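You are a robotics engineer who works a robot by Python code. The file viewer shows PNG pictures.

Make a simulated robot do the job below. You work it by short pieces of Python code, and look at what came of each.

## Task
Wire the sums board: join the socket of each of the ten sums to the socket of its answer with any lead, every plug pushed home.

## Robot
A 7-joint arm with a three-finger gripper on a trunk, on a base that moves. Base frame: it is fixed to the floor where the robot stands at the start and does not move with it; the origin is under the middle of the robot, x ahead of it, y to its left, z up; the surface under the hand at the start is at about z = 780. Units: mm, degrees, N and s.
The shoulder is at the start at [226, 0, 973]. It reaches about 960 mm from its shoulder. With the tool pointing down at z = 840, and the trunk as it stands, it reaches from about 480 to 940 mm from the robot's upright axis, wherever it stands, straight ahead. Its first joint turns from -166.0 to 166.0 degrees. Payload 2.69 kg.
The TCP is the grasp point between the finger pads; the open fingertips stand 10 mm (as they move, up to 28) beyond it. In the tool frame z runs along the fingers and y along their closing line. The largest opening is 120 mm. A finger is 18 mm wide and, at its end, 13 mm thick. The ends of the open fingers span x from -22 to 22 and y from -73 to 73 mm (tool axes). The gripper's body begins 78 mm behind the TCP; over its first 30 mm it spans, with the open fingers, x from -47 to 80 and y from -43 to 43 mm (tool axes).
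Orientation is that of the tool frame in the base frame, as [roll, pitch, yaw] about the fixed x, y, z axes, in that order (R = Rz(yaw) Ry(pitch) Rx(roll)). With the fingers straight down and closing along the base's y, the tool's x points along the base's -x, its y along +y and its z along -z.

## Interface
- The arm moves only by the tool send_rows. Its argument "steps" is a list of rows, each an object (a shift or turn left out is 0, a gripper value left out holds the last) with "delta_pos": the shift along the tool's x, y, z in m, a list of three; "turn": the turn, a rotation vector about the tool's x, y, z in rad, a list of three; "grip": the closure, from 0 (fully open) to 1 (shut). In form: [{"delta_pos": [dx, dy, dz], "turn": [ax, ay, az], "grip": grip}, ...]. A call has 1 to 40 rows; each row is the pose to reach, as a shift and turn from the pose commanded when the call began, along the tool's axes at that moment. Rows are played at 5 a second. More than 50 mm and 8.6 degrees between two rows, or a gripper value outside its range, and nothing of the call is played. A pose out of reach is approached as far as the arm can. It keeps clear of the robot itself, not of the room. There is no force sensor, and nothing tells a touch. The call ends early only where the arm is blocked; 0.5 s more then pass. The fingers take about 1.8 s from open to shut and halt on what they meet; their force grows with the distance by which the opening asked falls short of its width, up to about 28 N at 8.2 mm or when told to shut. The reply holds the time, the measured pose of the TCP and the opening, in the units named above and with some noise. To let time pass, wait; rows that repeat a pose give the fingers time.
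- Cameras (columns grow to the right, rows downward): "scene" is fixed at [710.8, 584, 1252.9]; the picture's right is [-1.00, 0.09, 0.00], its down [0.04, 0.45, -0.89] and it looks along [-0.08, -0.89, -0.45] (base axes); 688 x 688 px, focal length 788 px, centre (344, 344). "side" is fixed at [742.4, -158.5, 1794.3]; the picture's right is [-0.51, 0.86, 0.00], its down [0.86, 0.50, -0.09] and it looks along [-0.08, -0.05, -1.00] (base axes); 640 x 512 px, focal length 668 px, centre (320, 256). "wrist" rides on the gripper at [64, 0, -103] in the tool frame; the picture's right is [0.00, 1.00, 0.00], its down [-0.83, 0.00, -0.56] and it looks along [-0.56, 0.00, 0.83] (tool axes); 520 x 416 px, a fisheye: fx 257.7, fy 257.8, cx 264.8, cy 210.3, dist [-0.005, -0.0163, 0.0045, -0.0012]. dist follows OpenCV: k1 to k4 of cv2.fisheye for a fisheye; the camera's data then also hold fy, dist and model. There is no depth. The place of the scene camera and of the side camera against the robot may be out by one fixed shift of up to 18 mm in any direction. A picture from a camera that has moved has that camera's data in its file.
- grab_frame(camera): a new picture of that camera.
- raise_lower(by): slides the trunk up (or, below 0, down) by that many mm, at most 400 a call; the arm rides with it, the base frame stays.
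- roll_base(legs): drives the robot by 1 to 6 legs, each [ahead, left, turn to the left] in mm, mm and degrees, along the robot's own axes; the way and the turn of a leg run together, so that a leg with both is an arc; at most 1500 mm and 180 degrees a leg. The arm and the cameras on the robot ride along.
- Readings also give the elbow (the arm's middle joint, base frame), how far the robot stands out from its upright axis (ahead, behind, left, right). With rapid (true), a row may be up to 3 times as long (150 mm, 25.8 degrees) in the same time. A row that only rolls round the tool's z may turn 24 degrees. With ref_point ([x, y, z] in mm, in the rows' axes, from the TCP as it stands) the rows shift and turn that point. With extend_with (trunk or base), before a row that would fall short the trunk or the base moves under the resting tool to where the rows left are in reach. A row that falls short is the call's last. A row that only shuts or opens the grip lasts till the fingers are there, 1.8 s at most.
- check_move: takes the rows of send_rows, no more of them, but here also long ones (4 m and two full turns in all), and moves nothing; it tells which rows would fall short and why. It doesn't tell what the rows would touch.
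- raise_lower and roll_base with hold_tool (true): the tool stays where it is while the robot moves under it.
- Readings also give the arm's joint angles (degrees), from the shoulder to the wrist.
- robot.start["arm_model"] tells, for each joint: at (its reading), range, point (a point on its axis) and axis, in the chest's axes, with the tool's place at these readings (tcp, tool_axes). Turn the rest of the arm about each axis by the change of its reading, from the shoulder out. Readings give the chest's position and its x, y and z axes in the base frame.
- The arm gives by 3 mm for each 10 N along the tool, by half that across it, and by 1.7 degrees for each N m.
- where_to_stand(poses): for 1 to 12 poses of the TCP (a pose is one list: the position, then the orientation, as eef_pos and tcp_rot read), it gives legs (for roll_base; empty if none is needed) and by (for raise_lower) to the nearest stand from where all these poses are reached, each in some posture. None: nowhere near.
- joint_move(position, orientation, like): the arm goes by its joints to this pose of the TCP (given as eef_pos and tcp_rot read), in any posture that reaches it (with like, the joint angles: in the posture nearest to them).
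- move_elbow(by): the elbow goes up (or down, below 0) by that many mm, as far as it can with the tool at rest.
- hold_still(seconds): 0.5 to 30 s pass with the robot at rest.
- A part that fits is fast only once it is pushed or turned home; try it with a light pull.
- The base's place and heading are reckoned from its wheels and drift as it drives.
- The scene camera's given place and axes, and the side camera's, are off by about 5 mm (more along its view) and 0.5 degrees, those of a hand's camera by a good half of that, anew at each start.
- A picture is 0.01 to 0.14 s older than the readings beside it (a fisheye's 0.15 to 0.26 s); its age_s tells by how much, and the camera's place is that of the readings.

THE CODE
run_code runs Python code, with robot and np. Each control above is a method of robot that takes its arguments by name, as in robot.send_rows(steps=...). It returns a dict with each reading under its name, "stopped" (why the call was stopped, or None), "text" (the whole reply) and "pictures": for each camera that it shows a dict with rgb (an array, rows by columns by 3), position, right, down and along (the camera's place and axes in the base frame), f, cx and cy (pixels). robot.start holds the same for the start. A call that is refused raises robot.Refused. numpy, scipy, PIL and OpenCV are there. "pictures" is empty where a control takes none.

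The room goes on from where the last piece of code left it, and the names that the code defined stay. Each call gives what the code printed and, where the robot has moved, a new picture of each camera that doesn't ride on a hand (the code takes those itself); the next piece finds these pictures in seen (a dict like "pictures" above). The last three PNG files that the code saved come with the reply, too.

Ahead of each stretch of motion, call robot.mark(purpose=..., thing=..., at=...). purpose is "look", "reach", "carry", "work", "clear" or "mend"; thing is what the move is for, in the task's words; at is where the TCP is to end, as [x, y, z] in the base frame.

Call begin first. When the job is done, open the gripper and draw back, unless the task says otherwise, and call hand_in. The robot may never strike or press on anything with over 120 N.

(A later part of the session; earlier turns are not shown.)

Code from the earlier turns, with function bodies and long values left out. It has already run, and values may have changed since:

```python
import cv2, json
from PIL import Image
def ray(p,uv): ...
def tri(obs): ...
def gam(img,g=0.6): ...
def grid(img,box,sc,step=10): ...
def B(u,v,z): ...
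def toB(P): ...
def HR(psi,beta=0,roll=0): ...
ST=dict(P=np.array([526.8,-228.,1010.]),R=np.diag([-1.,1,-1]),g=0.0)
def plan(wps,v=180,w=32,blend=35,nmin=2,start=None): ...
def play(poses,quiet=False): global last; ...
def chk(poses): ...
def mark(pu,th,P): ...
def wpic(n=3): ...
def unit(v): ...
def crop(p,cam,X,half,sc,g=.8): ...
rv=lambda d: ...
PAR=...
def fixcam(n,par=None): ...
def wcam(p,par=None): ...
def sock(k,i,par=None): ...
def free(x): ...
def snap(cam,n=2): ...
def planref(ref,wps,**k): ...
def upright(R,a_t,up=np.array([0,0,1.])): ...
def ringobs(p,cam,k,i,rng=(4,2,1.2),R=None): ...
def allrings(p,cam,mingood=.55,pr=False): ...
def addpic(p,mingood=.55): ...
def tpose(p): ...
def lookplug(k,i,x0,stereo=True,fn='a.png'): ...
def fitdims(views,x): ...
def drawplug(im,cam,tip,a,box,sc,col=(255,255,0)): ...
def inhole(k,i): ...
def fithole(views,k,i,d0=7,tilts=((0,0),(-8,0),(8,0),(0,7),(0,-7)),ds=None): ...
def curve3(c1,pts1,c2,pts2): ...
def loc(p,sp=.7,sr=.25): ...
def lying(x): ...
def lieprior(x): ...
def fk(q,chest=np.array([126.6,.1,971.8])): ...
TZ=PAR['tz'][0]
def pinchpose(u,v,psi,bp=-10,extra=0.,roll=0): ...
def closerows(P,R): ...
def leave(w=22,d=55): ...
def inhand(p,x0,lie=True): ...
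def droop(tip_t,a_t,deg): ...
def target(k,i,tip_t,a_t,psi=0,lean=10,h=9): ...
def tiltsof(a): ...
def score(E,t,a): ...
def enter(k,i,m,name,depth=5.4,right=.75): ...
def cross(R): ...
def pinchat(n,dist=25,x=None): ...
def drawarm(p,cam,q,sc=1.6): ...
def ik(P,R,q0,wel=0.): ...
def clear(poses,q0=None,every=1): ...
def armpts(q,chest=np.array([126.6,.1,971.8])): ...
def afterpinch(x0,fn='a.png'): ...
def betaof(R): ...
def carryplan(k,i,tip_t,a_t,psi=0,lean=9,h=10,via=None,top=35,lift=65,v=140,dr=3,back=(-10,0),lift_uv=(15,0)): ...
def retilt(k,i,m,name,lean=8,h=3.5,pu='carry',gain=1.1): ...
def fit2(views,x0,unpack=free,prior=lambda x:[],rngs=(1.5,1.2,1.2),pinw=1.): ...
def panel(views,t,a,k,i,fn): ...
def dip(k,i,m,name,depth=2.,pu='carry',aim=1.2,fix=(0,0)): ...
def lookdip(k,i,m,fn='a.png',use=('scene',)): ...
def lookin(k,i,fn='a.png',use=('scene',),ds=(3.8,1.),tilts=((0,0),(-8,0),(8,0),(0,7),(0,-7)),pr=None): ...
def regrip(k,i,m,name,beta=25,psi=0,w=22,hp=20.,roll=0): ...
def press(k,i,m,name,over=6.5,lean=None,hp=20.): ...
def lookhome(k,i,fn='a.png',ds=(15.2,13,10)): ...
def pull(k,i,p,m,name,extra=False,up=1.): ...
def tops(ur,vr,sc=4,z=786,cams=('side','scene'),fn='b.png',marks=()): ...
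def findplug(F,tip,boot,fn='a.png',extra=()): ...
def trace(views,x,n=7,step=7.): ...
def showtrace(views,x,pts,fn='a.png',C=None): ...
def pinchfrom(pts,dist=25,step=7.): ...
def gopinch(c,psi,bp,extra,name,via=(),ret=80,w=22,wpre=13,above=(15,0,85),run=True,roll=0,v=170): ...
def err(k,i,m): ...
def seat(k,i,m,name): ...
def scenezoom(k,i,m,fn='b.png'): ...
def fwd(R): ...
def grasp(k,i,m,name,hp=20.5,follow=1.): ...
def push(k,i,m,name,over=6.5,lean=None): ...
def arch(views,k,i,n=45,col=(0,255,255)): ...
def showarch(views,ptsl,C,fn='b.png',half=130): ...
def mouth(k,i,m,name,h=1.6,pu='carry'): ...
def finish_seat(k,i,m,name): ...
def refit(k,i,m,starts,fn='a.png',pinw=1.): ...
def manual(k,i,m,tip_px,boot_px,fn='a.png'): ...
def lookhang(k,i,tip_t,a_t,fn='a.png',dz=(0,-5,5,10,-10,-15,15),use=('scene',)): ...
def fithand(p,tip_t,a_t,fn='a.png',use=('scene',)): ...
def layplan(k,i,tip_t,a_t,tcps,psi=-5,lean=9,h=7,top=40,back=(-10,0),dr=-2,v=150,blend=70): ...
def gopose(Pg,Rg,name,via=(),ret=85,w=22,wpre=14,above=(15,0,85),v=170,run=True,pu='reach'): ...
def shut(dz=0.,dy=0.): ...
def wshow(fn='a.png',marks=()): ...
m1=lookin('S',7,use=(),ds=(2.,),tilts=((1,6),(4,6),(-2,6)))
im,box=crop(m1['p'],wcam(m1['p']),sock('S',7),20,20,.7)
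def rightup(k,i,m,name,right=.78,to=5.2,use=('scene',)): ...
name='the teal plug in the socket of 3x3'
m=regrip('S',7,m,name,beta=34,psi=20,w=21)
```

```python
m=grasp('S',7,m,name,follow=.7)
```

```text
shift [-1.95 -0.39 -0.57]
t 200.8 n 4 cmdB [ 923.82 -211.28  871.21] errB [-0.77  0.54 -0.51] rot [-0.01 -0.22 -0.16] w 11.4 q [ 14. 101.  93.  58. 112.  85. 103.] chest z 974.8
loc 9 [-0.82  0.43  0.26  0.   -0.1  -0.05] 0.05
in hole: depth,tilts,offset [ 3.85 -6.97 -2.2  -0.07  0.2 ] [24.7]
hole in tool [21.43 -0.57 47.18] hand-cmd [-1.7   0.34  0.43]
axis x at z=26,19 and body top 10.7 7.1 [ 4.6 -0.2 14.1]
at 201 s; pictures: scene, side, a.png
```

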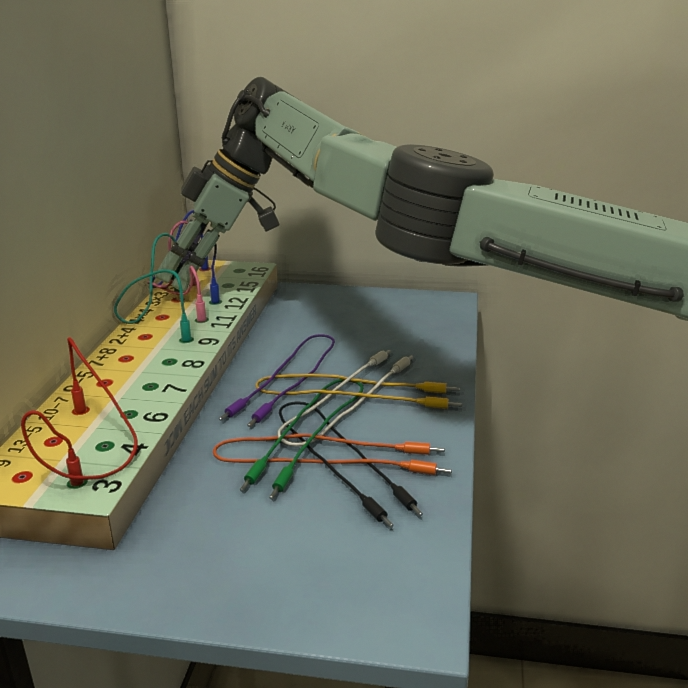

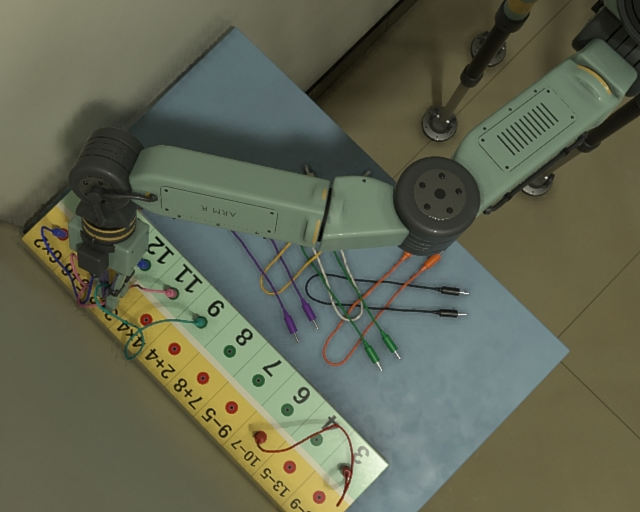

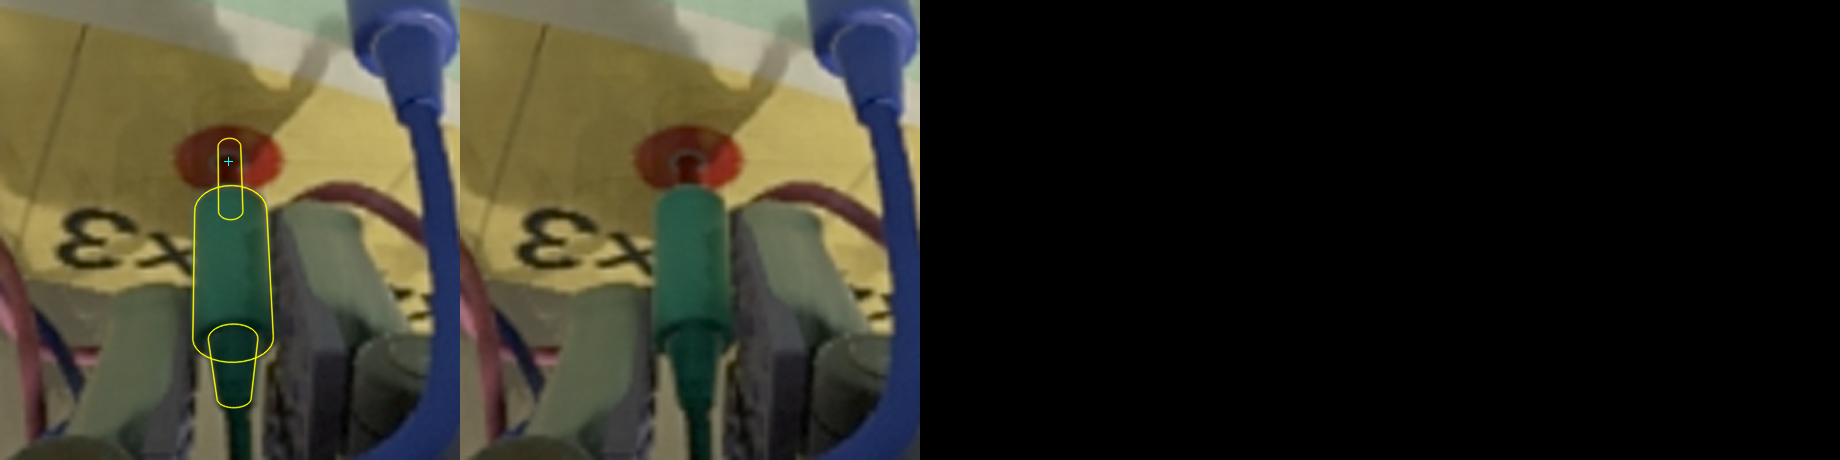

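```python
p,x=push('S',7,m,name,lean=-6)
```

```text
lean -6 gap 11.4
t 202.5 n 8 cmdB [ 930.52 -209.04  853.98] errB [-3.32 -2.58  4.42] rot [ 0.22 -0.35  0.04] w 11.8 q [ 16.  99.  92.  49. 108.  85. 109.] chest z 974.9
loc 6 [-0.61  1.48  3.18 -0.01 -0.1  -0.09] 0.09
hand vs cmd [-3.03 -0.13  6.6 ] hole in tool [16.2  -0.46 36.71]
GAP 0.04 [ 0.11 -0.08 -0.04  0.12] 12.5
at 203 s; pictures: scene, side, a.png
```

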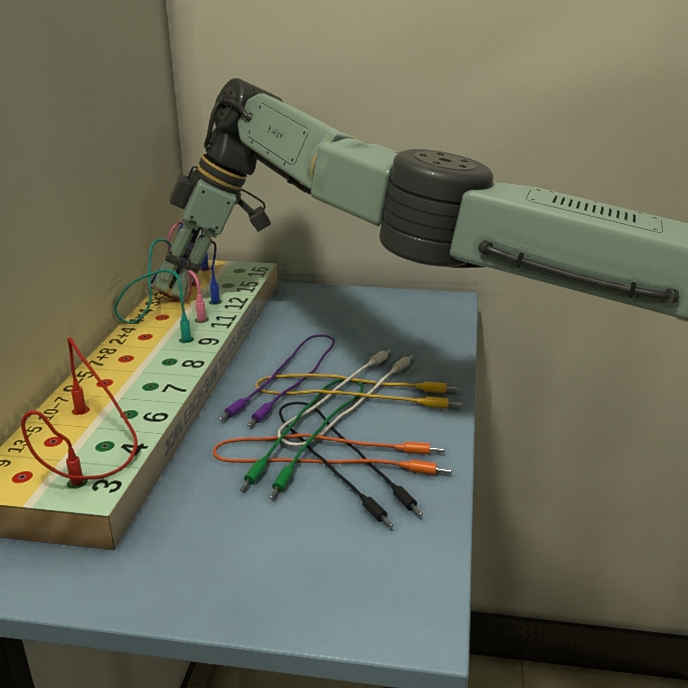

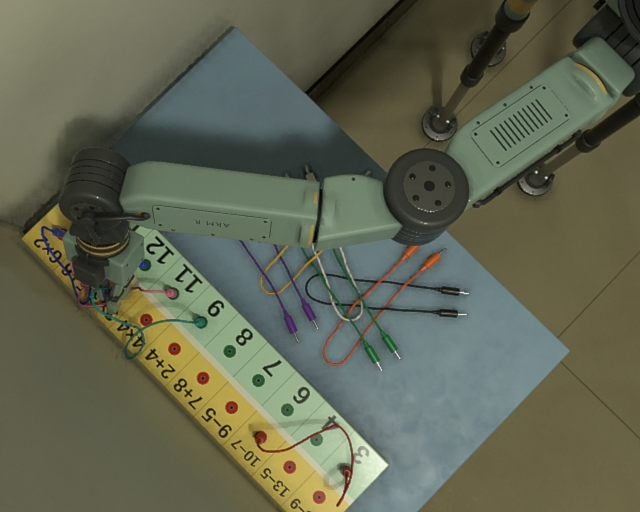

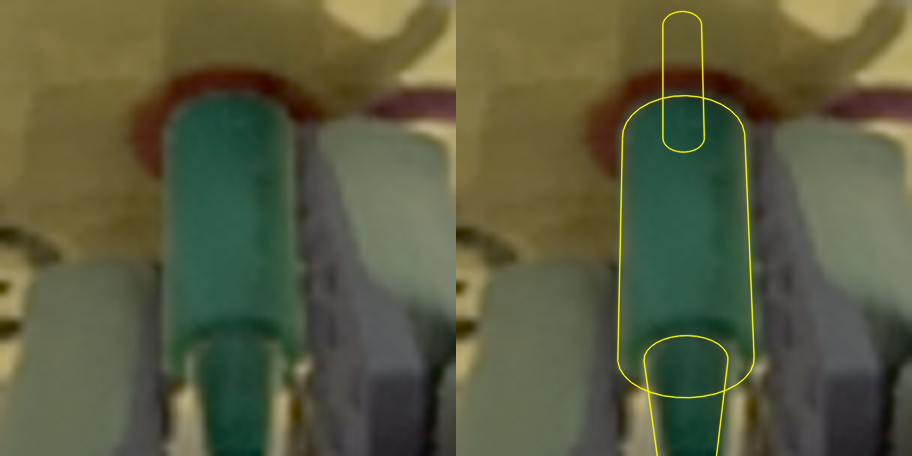

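```python
p,x=pull('S',7,p,m,name)
F=tops((515,840),(-230,200),sc=2)
```

```text
t 203.5 n 3 cmdB [ 928.97 -209.59  861.15] errB [-1.43 -2.15 -2.65] rot [ 0.32 -0.1   0.04] w 11.8 q [ 17. 100.  92.  49. 108.  86. 109.] chest z 974.3
loc 8 [-0.26  1.55  0.79  0.05 -0.23 -0.08] 0.07
hand vs cmd [-1.44  0.25 -0.6 ] hole in tool [16.19 -0.4  36.68]
GAP -0.07 [-0.11 -0.03 -0.01  0.09] 13.2
at 203 s; pictures: scene, side, a.png, b.png
```

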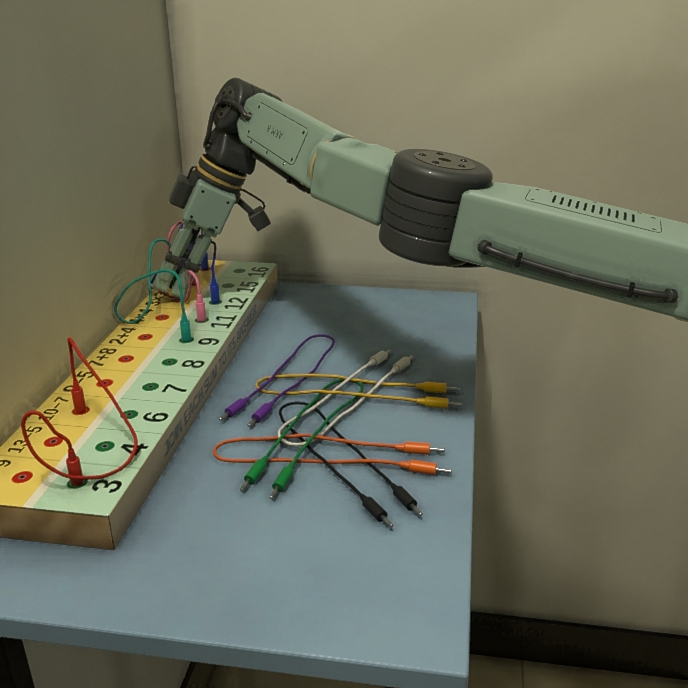

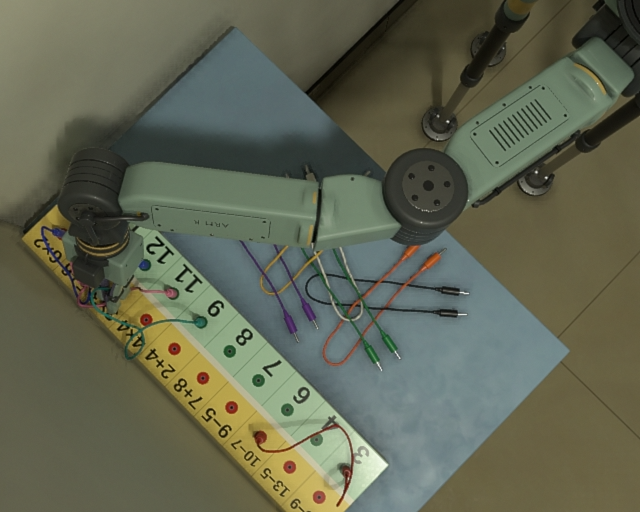

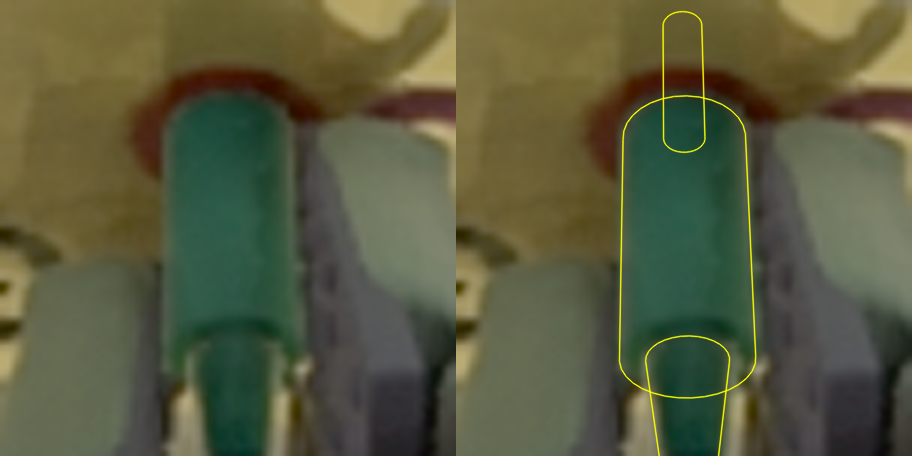

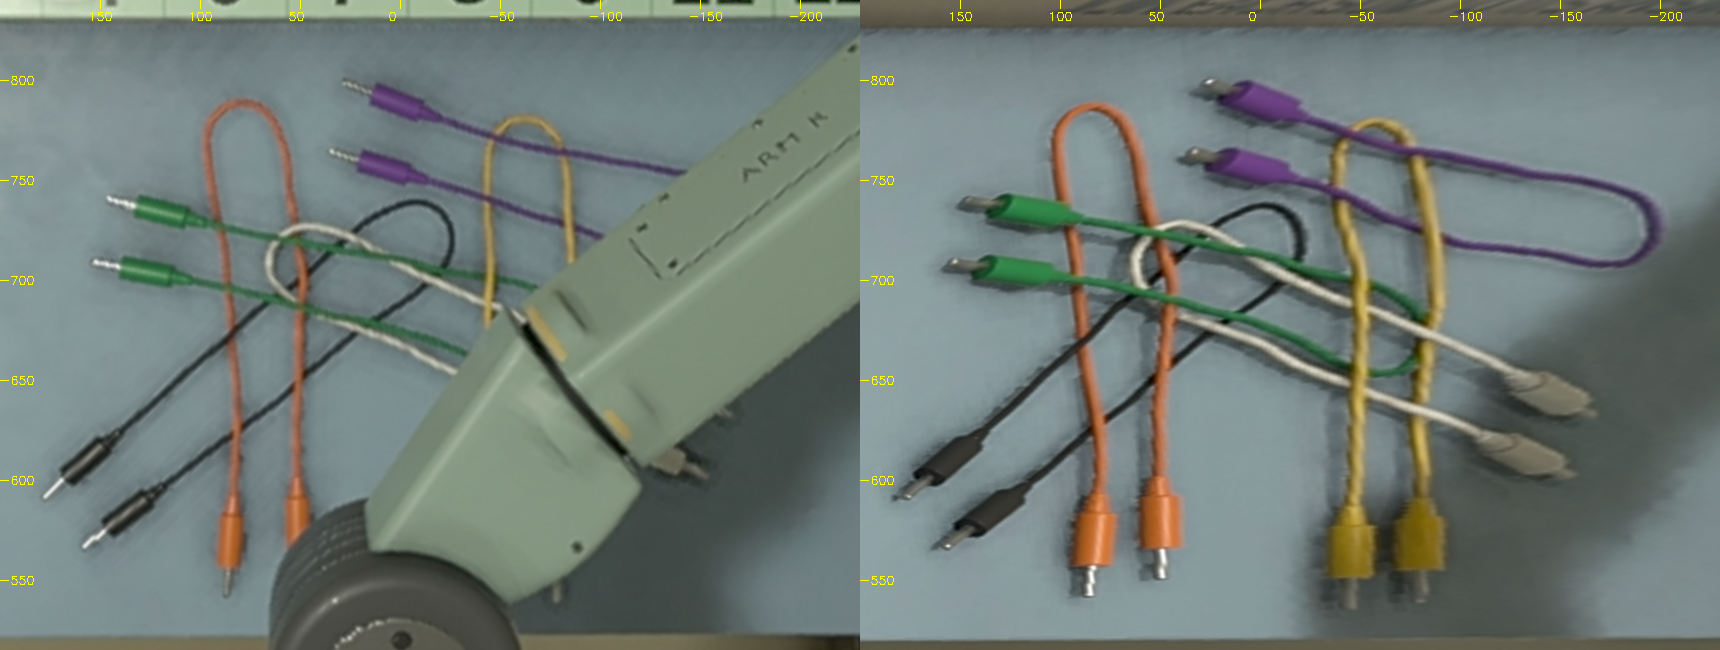

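```python
x,views=findplug({'scene':F['scene']},(536,-43),(587,-44.5)); print(PAR['yellow_a'],pinchat('yellow_a'))
c,psi=pinchat('yellow_a'); psi=-1.
Pg,Rg=pinchpose(c[0],c[1]+.3,psi,-6,0.)
name='the first yellow plug: pinch its cable'
if gopose(Pg,Rg,name,via=[(790,-175,965)],ret=112,wpre=16,above=(15,-8,85)):
    p=wshow()
```

```text
plug [536.08 -41.44 787.74  -4.26  -1.33] 0.07 [34.6]
[536.   -42.85  -1.7 ] (array([611.97, -45.11]), np.float64(-1.7017107862008551))
21 every row is in reach
clearance {'side': (91, 'wrist'), 'back': (13, 'hand'), 'table': (-2, 'hand')} q end [-30.  89.  78. 117.  80. 103. 107.] ik err 0.0
t 208.4 n 21 cmdB [614.5  -44.85 807.48] errB [-1.97  1.62  2.82] rot [ 0.19 -0.3   0.08] w 16.5 q [-31.  99.  84. 117.  74.  93. 109.] chest z 972.4
at 208 s; pictures: scene, side, a.png
```

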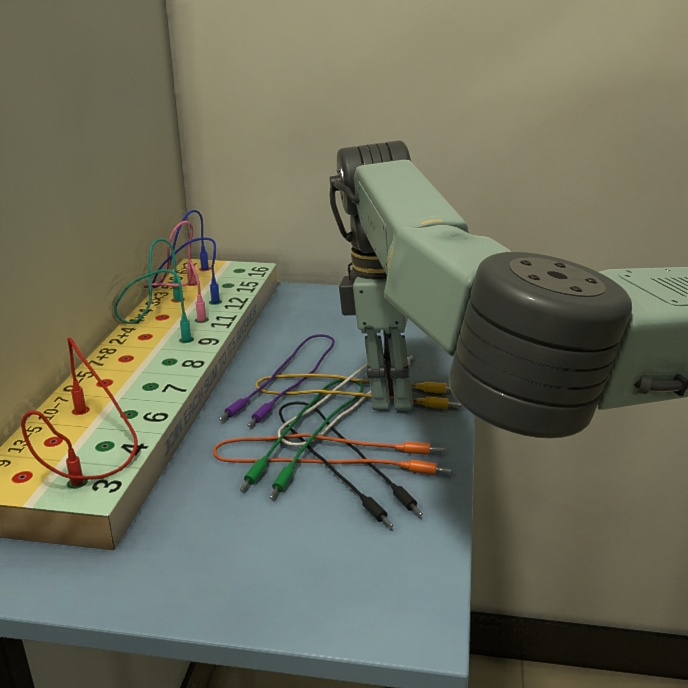

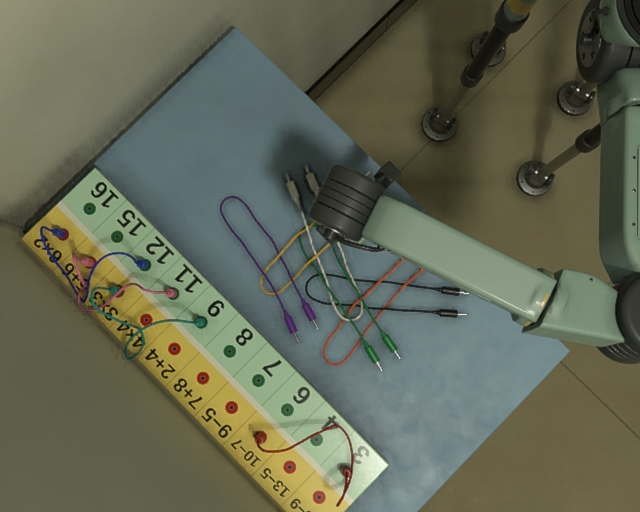

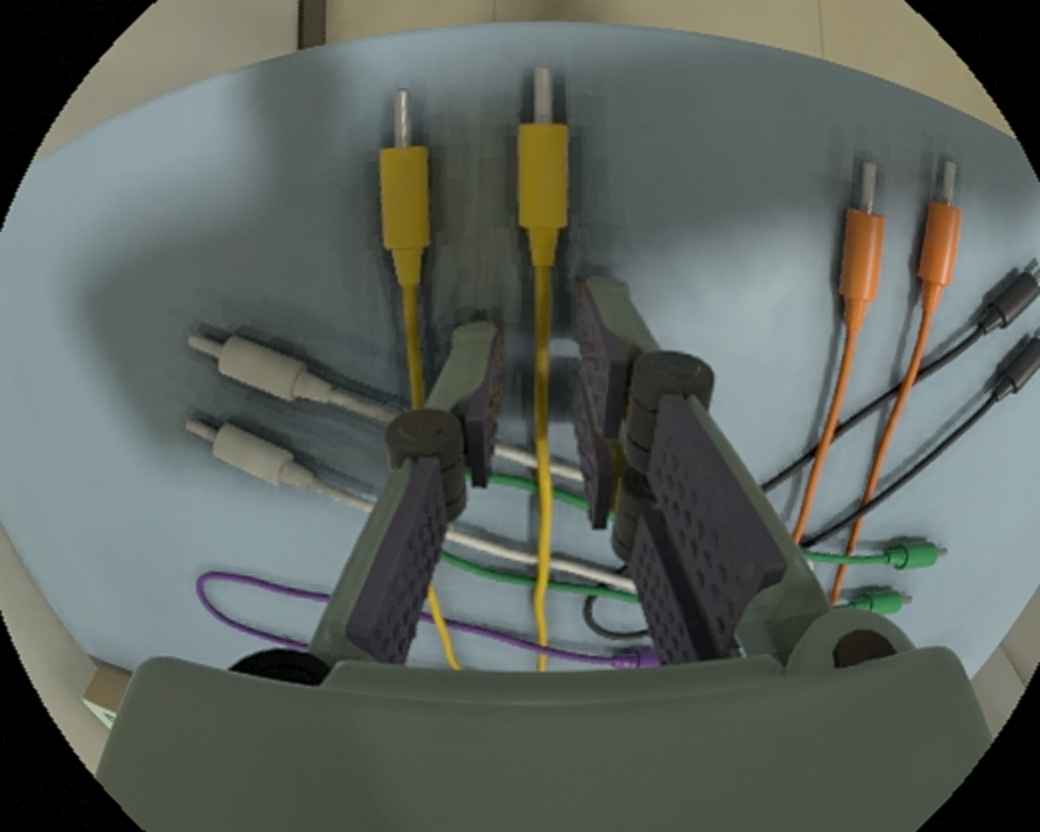

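```python
shut(dz=-.5)
tip_t,a_t=afterpinch([536,-42.8,TZ+5.7,-1.7,0])
ps=plan([(B(625,-50,890),HR(-1,0),1),(B(715,-140,1185),HR(-3,36),1)],v=150,blend=60); t_=chk(ps); print(len(ps),t_); clear(ps,every=2)
```

```text
t 209.8 n 3 cmdB [614.5  -44.85 806.98] errB [-1.21  1.09  1.92] rot [ 0.2  -0.1  -0.02] w 1.3 q [-31.  99.  85. 117.  74.  93. 109.] chest z 972.4
in hand [535.97 -45.16 786.16  -0.56   5.58] 0.11 tip [74.94 -2.06 30.04] axis [-0.98  0.01 -0.2 ]
18 every row is in reach
clearance {'side': (218, 'hand'), 'back': (231, 'hand'), 'table': (8, 'hand')} q end [-13. 124.  58.  87.  89. 104. 118.] ik err 0.0
at 210 s; pictures: scene, side, a.png
```

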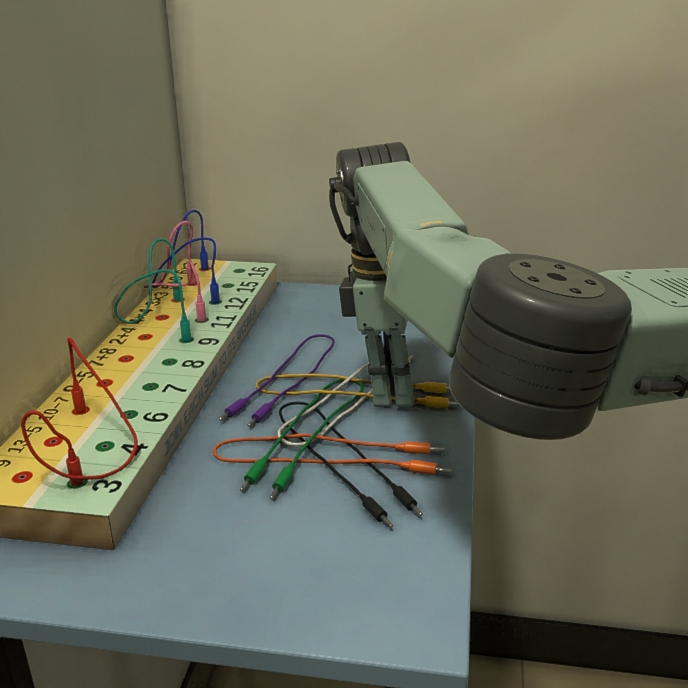

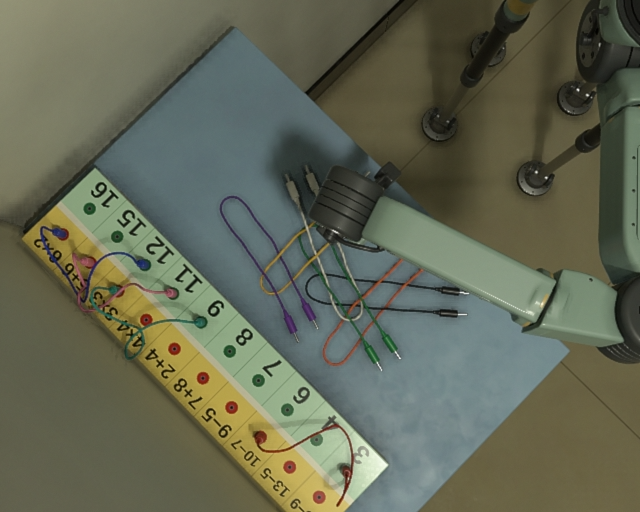

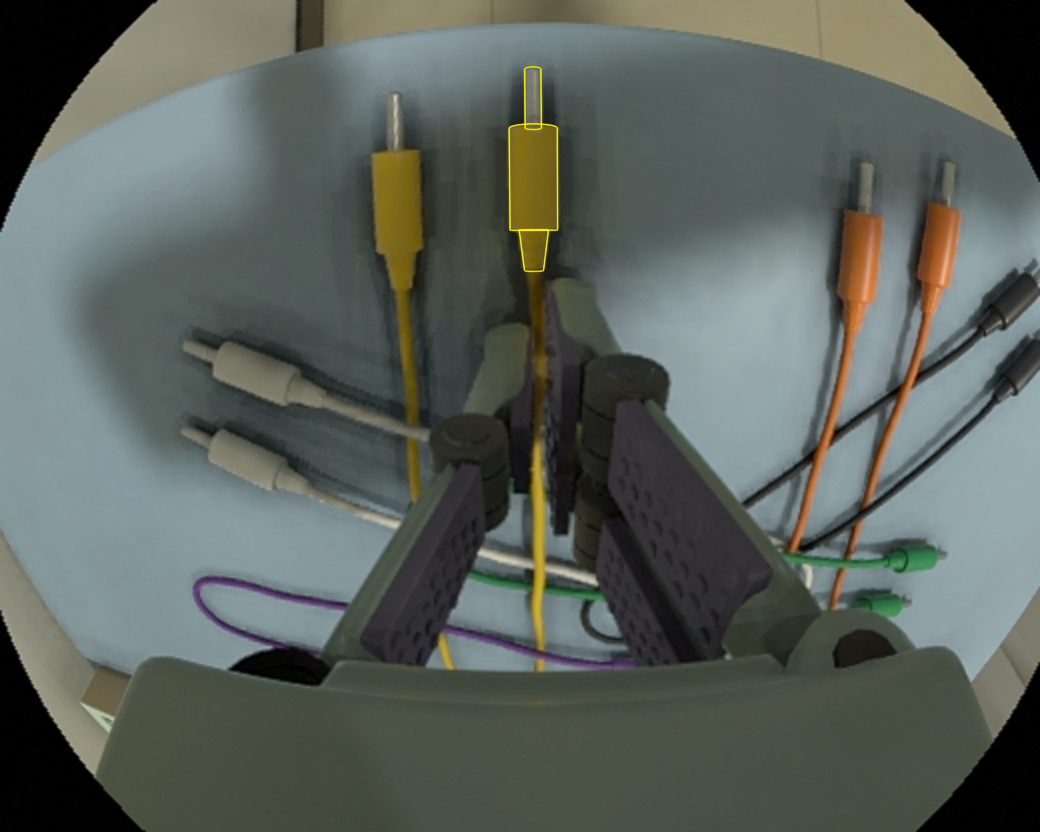

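```python
name='the yellow lead: draw it out from under the white and purple ones'
if t_.startswith('every'):
    mark('carry',name,ps[-1][0]); play(ps)
    p=wpic(2); tip_t,a_t=fithand(p,tip_t,a_t)
```

```text
t 213.8 n 18 cmdB [ 715. -140. 1185.] errB [-0.1  -1.54  0.  ] rot [-0.08  0.    0.04] w 1.3 q [-13. 124.  58.  87.  89. 104. 118.] chest z 973.4
loc 14 [ 0.42  1.4  -0.41  0.   -0.02 -0.02] 0.09
wrist [72.79 -8.68 39.86  0.13 -0.3 ] 32.4
stereo [72.83 -8.75 41.79  0.13 -0.33] [33.8, 45.2]
at 216 s; pictures: scene, side, a.png
```

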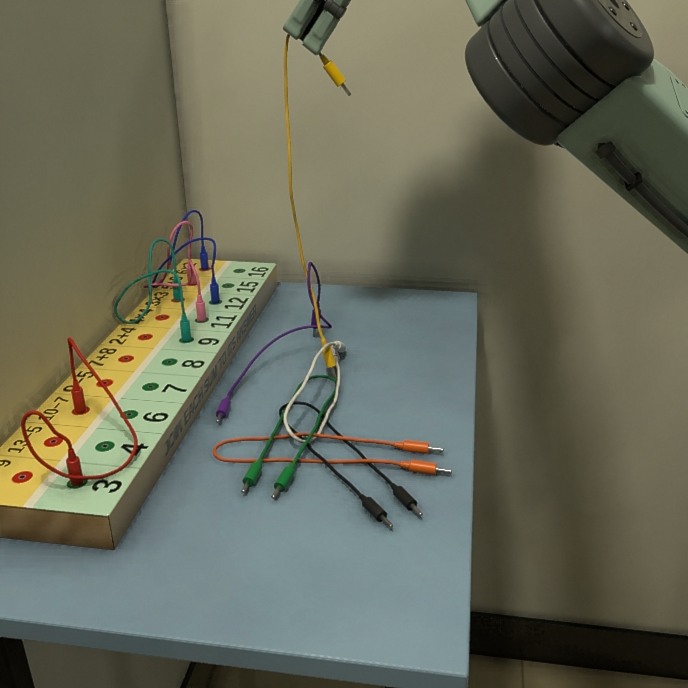

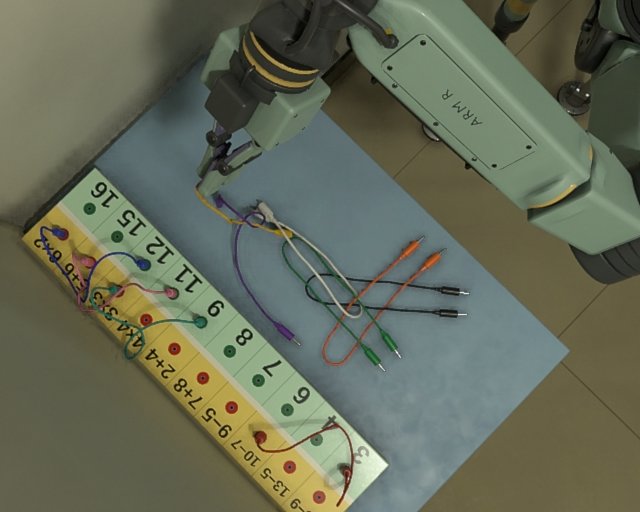

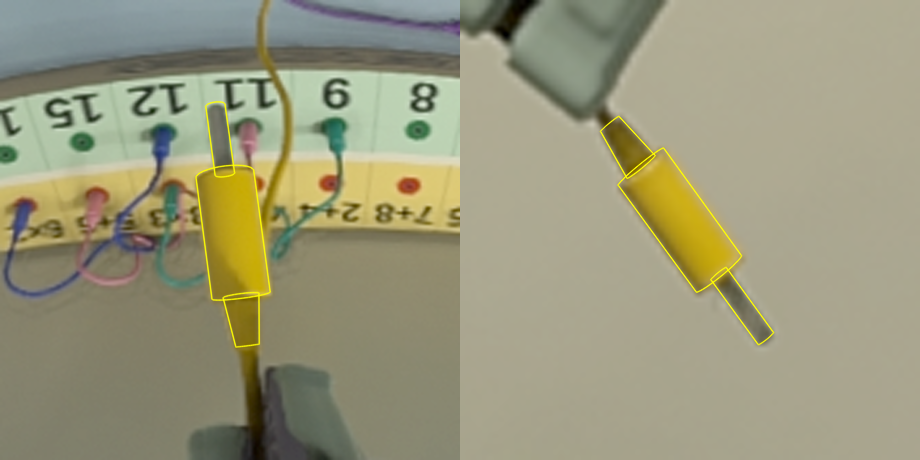

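```python
sc=snap('scene',8); sd=snap('side',8)
Image.fromarray(grid(gam(sc['rgb'],.75),(260,240,380,420),6,10)).save('a.png')
Image.fromarray(grid(gam(sd['rgb'],.75),(185,165,345,295),7,10)).save('b.png')
Image.fromarray(cv2.resize(gam(p['rgb'],.75),None,fx=2,fy=2,interpolation=cv2.INTER_CUBIC)).save('c.png')
```

```text
at 216 s; pictures: a.png, b.png, c.png
```

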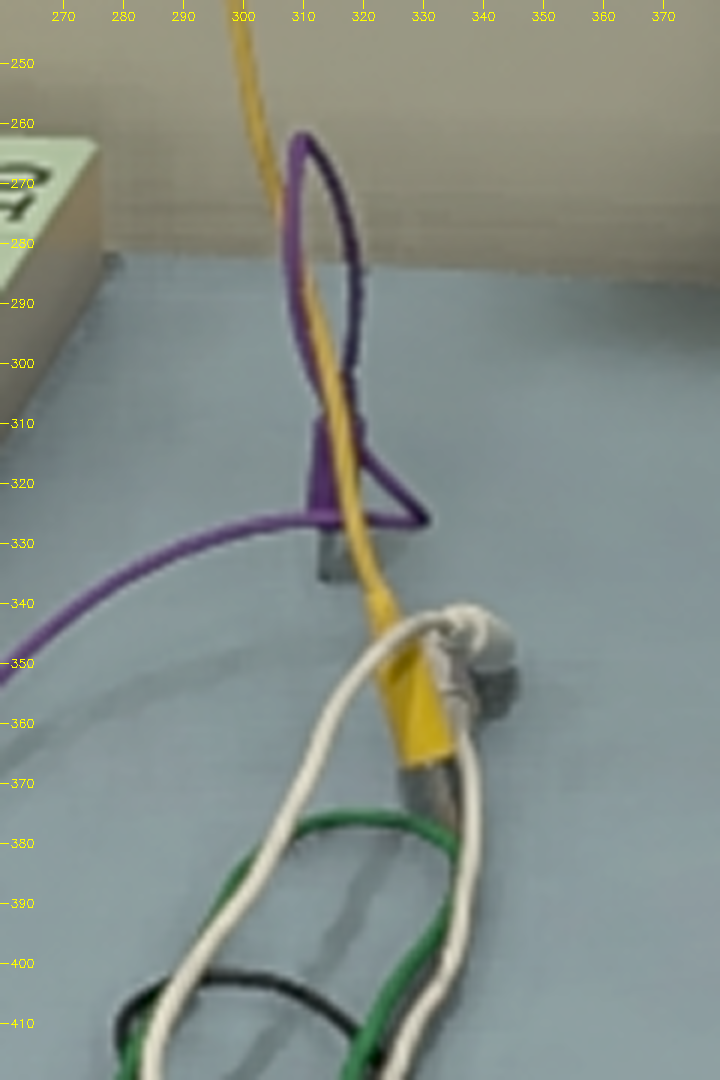

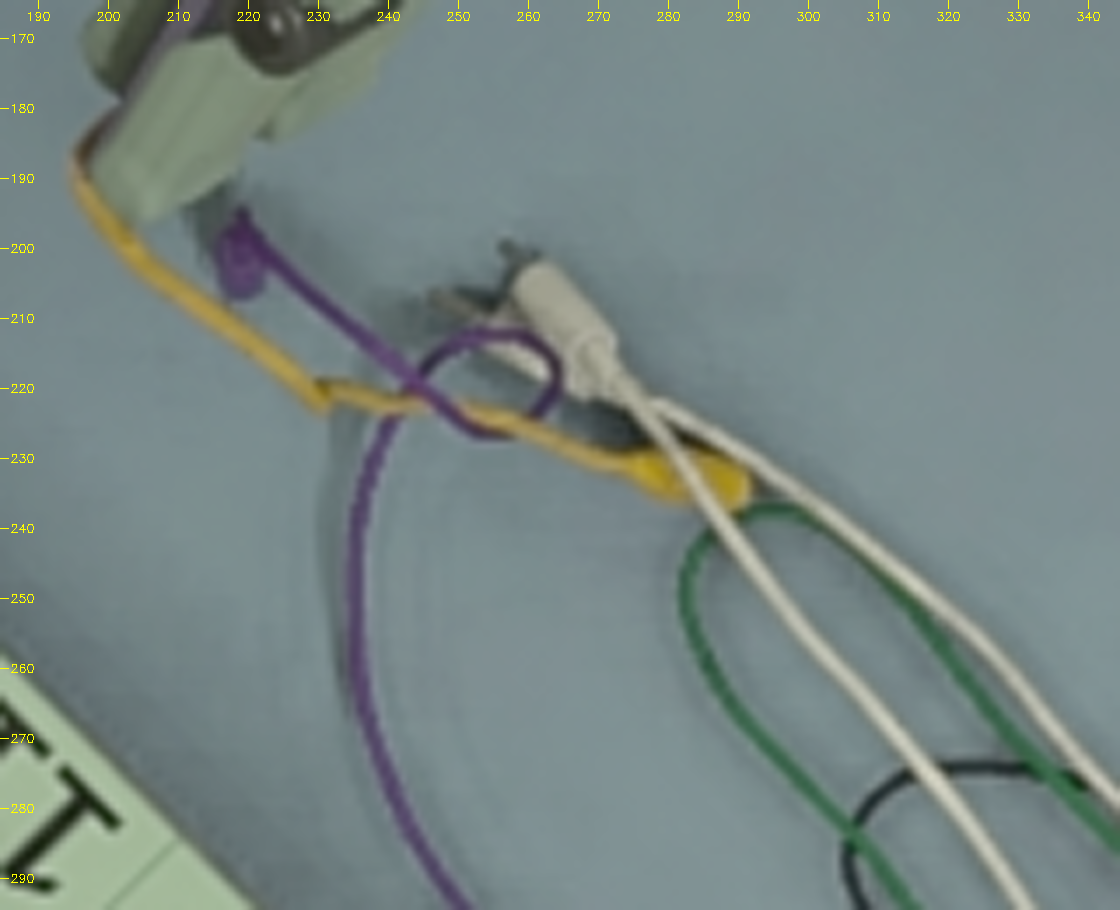

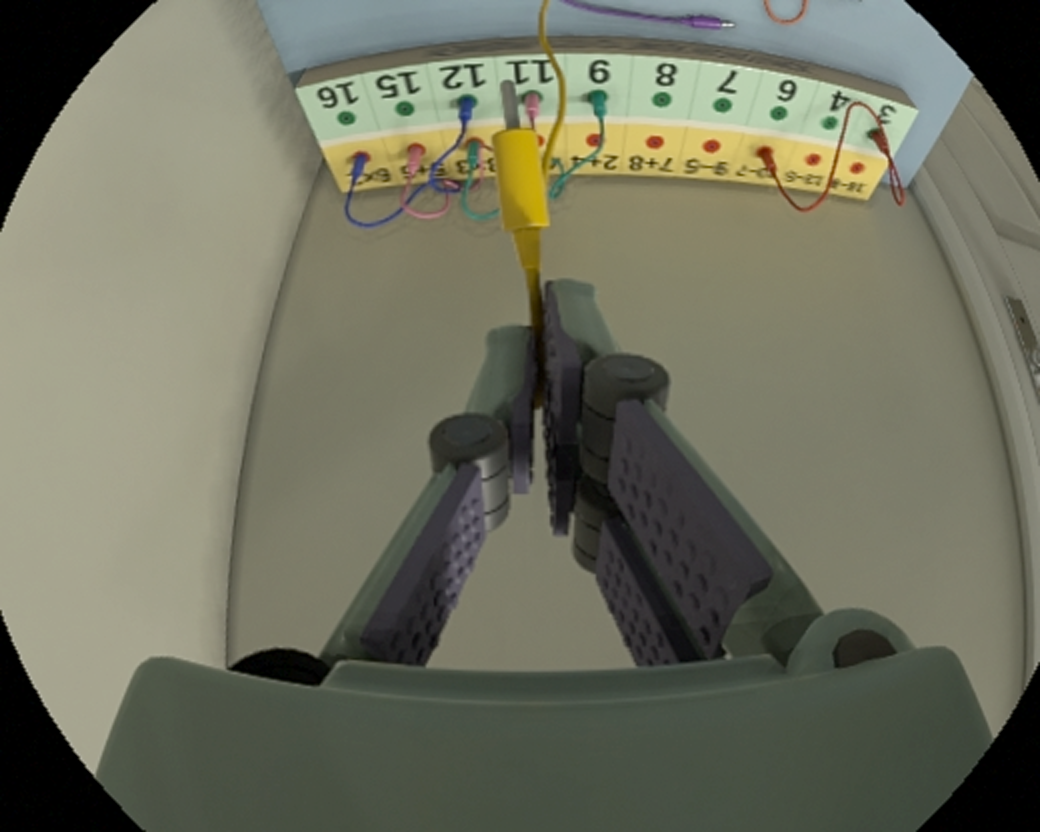

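```python
cs=fixcam('scene'); cd=fixcam('side')
def T3(a,b,nm=''):
    X,e=tri([(cs,np.array(a,float)),(cd,np.array(b,float))]); print(nm,(toB(X)-[0,0,TZ]).round(0),np.abs(e).max()); return X
T3((314,335),(219,206),'purple tip'); T3((315,310),(219,199),'purple body top'); T3((331,326),(263,215),'loop end')
T3((322,338),(276,231),'yellow boot'); T3((330,366),(291,234),'yellow body end'); T3((344,350),(261,203),'white top plug')
pur_side=[(250,292),(240,270),(235,250),(237,232),(241,223),(246,217),(254,212),(261,213),(264,219),(260,225),(254,227),(248,223),(240,216),(230,207),(221,198),(219,195)]
for uv in [(262,351),(280,336),(300,327),(315,325.5),(330,326),(322,317),(318,300),(319,285),(316,270),(310,262),(308,280),(312,300)]:
    r1=ray(cs,uv)[0]; n=unit(np.cross(r1,cd['position']-cs['position'])); P2=np.array(pur_side,float); d2=np.r_[0,np.cumsum(np.linalg.norm(np.diff(P2,axis=0),axis=1))]; tt=np.linspace(0,d2[-1],500)
    Q=np.c_[np.interp(tt,d2,P2[:,0]),np.interp(tt,d2,P2[:,1])]; s_=ray(cd,Q)@n; idx=np.where(s_[:-1]*s_[1:]<=0)[0]
    print(uv,[(Q[j].round(0).tolist(),(toB(tri([(cs,np.array(uv,float)),(cd,Q[j])])[0])-[0,0,TZ]).round(0).tolist()) for j in idx])
for X,e in curve3(cs,[(287,100),(290,190),(299,243),(306,275),(314,305),(320,332)],cd,[(196,188),(203,201),(230,222),(245,222),(260,225),(275,231)]): print('y',(toB(X)-[0,0,TZ]).round(0),e)
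```

```text
purple tip [ 739. -202.    1.] 0.4
purple body top [ 734. -201.   40.] 1.2
loop end [ 703. -137.   48.] 0.5
yellow boot [ 708. -107.   46.] 0.6
yellow body end [695. -92.  16.] 1.3
white top plug [ 691. -160.    4.] 0.3
(262, 351) [([240.0, 271.0], [785.0, -106.0, 23.0])]
(280, 336) [([235.0, 249.0], [768.0, -133.0, 32.0])]
(300, 327) [([238.0, 230.0], [745.0, -149.0, 38.0])]
(315, 325.5) [([245.0, 219.0], [727.0, -154.0, 39.0]), ([257.0, 226.0], [722.0, -132.0, 50.0]), ([240.0, 216.0], [728.0, -162.0, 35.0])]
(330, 326) [([259.0, 213.0], [705.0, -144.0, 45.0]), ([261.0, 214.0], [705.0, -140.0, 47.0])]
(322, 317) [([250.0, 214.0], [717.0, -150.0, 54.0]), ([262.0, 221.0], [712.0, -129.0, 64.0])]
(318, 300) [([248.0, 216.0], [721.0, -146.0, 79.0]), ([261.0, 223.0], [716.0, -124.0, 88.0]), ([222.0, 199.0], [730.0, -193.0, 58.0])]
(319, 285) [([251.0, 214.0], [718.0, -141.0, 101.0]), ([263.0, 221.0], [714.0, -121.0, 109.0])]
(316, 270) [([249.0, 215.0], [720.0, -138.0, 122.0]), ([262.0, 222.0], [716.0, -118.0, 130.0]), ([220.0, 197.0], [731.0, -188.0, 102.0])]
(310, 262) [([245.0, 218.0], [727.0, -137.0, 132.0]), ([258.0, 226.0], [723.0, -116.0, 140.0]), ([235.0, 212.0], [731.0, -154.0, 125.0])]
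(308, 280) [([243.0, 220.0], [731.0, -141.0, 107.0]), ([254.0, 227.0], [727.0, -123.0, 114.0]), ([254.0, 227.0], [727.0, -124.0, 114.0])]
(312, 300) [([244.0, 219.0], [728.0, -147.0, 78.0]), ([256.0, 226.0], [724.0, -126.0, 87.0]), ([242.0, 217.0], [729.0, -151.0, 76.0])]
y [ 740. -103.  327.] 0.0
y [ 746. -130.  222.] 0.4
y [ 750. -181.  140.] 0.0
y [ 733. -138.  114.] 0.0
y [ 722. -131.   78.] 0.0
y [ 714. -122.   47.] 0.0
at 216 s; pictures: none, as the robot has not moved
```

```python
ps=plan([(B(702,-135,1300),HR(-4,60),1)],v=70,w=20); t_=chk(ps); print(len(ps),t_); clear(ps,every=2)
if t_.startswith('every'):
    mark('carry',name,ps[-1][0]); play(ps)
    sc=snap('scene',6); sd=snap('side',6)
    Image.fromarray(grid(gam(sc['rgb'],.75),(210,150,410,450),4,10)).save('a.png')
    Image.fromarray(grid(gam(sd['rgb'],.75),(165,145,365,345),5,10)).save('b.png')
```

```text
13 every row is in reach
clearance {'side': (218, 'hand'), 'back': (231, 'hand'), 'table': (348, 'elbow')} q end [-12. 124.  46.  91. 110. 105. 121.] ik err 0.0
t 219.5 n 13 cmdB [ 702. -135. 1300.] errB [1.05 0.52 0.7 ] rot [ 0.09 -0.21  0.17] w 1.3 q [-12. 124.  46.  91. 110. 105. 122.] chest z 972.4
at 222 s; pictures: scene, side, a.png, b.png
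```

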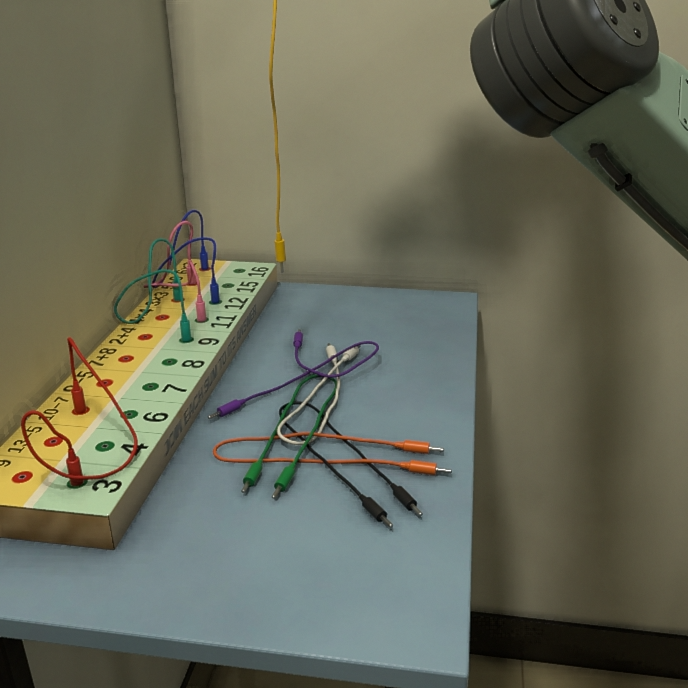

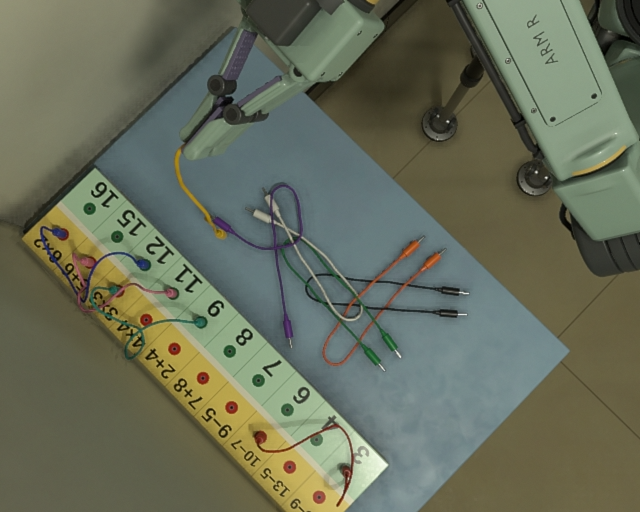

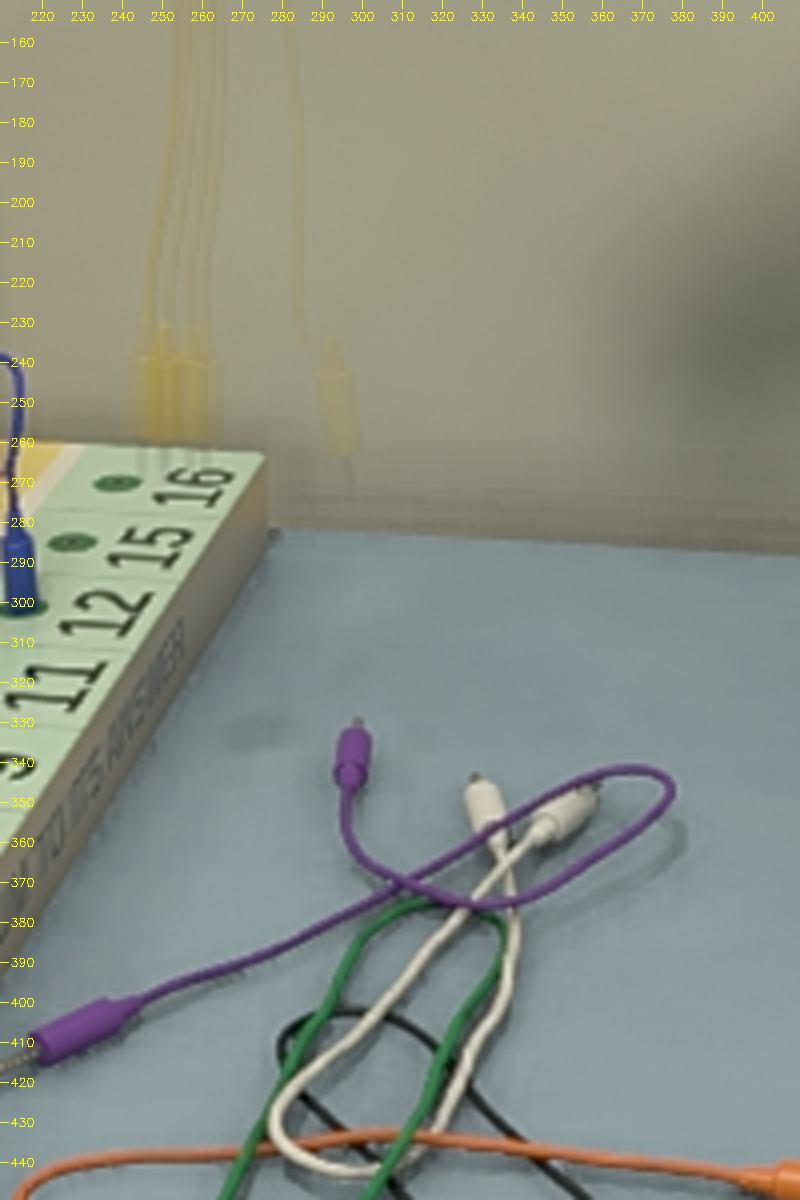

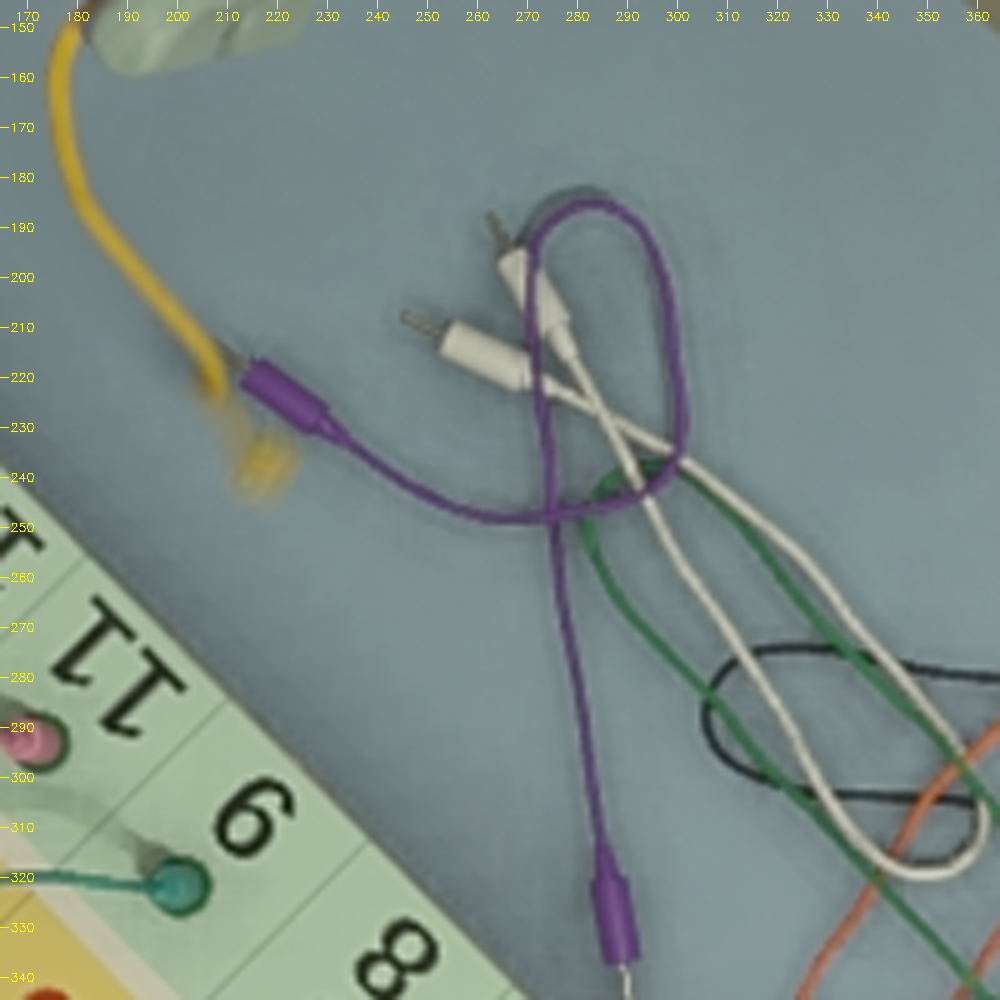

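```python
p=wpic(3); tip_t,a_t=fithand(p,tip_t,a_t,use=())
tip_t=tip_t+[0,0,2.5]
name='the first yellow plug to the socket of 16'
ps,tip2,a2,ok=layplan('A',9,tip_t,a_t,[(590,-275,1240,.1),(585,-295,1180,.2),(690,-308,1125,.5),(790,-320,1025,.8)],psi=-8,back=(-14,0),top=45,dr=-2,v=150)
```

```text
wrist [73.53 -8.4  35.81  0.12 -0.23] 35.2
beta 70 rows 26 would fall short: row 7, 8, 9 (row 7: joint 2, 6 at its end (1 is at the shoulder); short by 12.0 mm and 0.0 degrees; another posture of the arm reaches the last pose; with extend_with the robot looks for a place from which the rows are in reach)
clearance {'side': (35, 'hand'), 'back': (77, 'hand'), 'table': (82, 'hand')} q end [ 10.  99.  96.  90. 152.  76.  95.] ik err 0.0
at 223 s; pictures: scene, side, a.png
```

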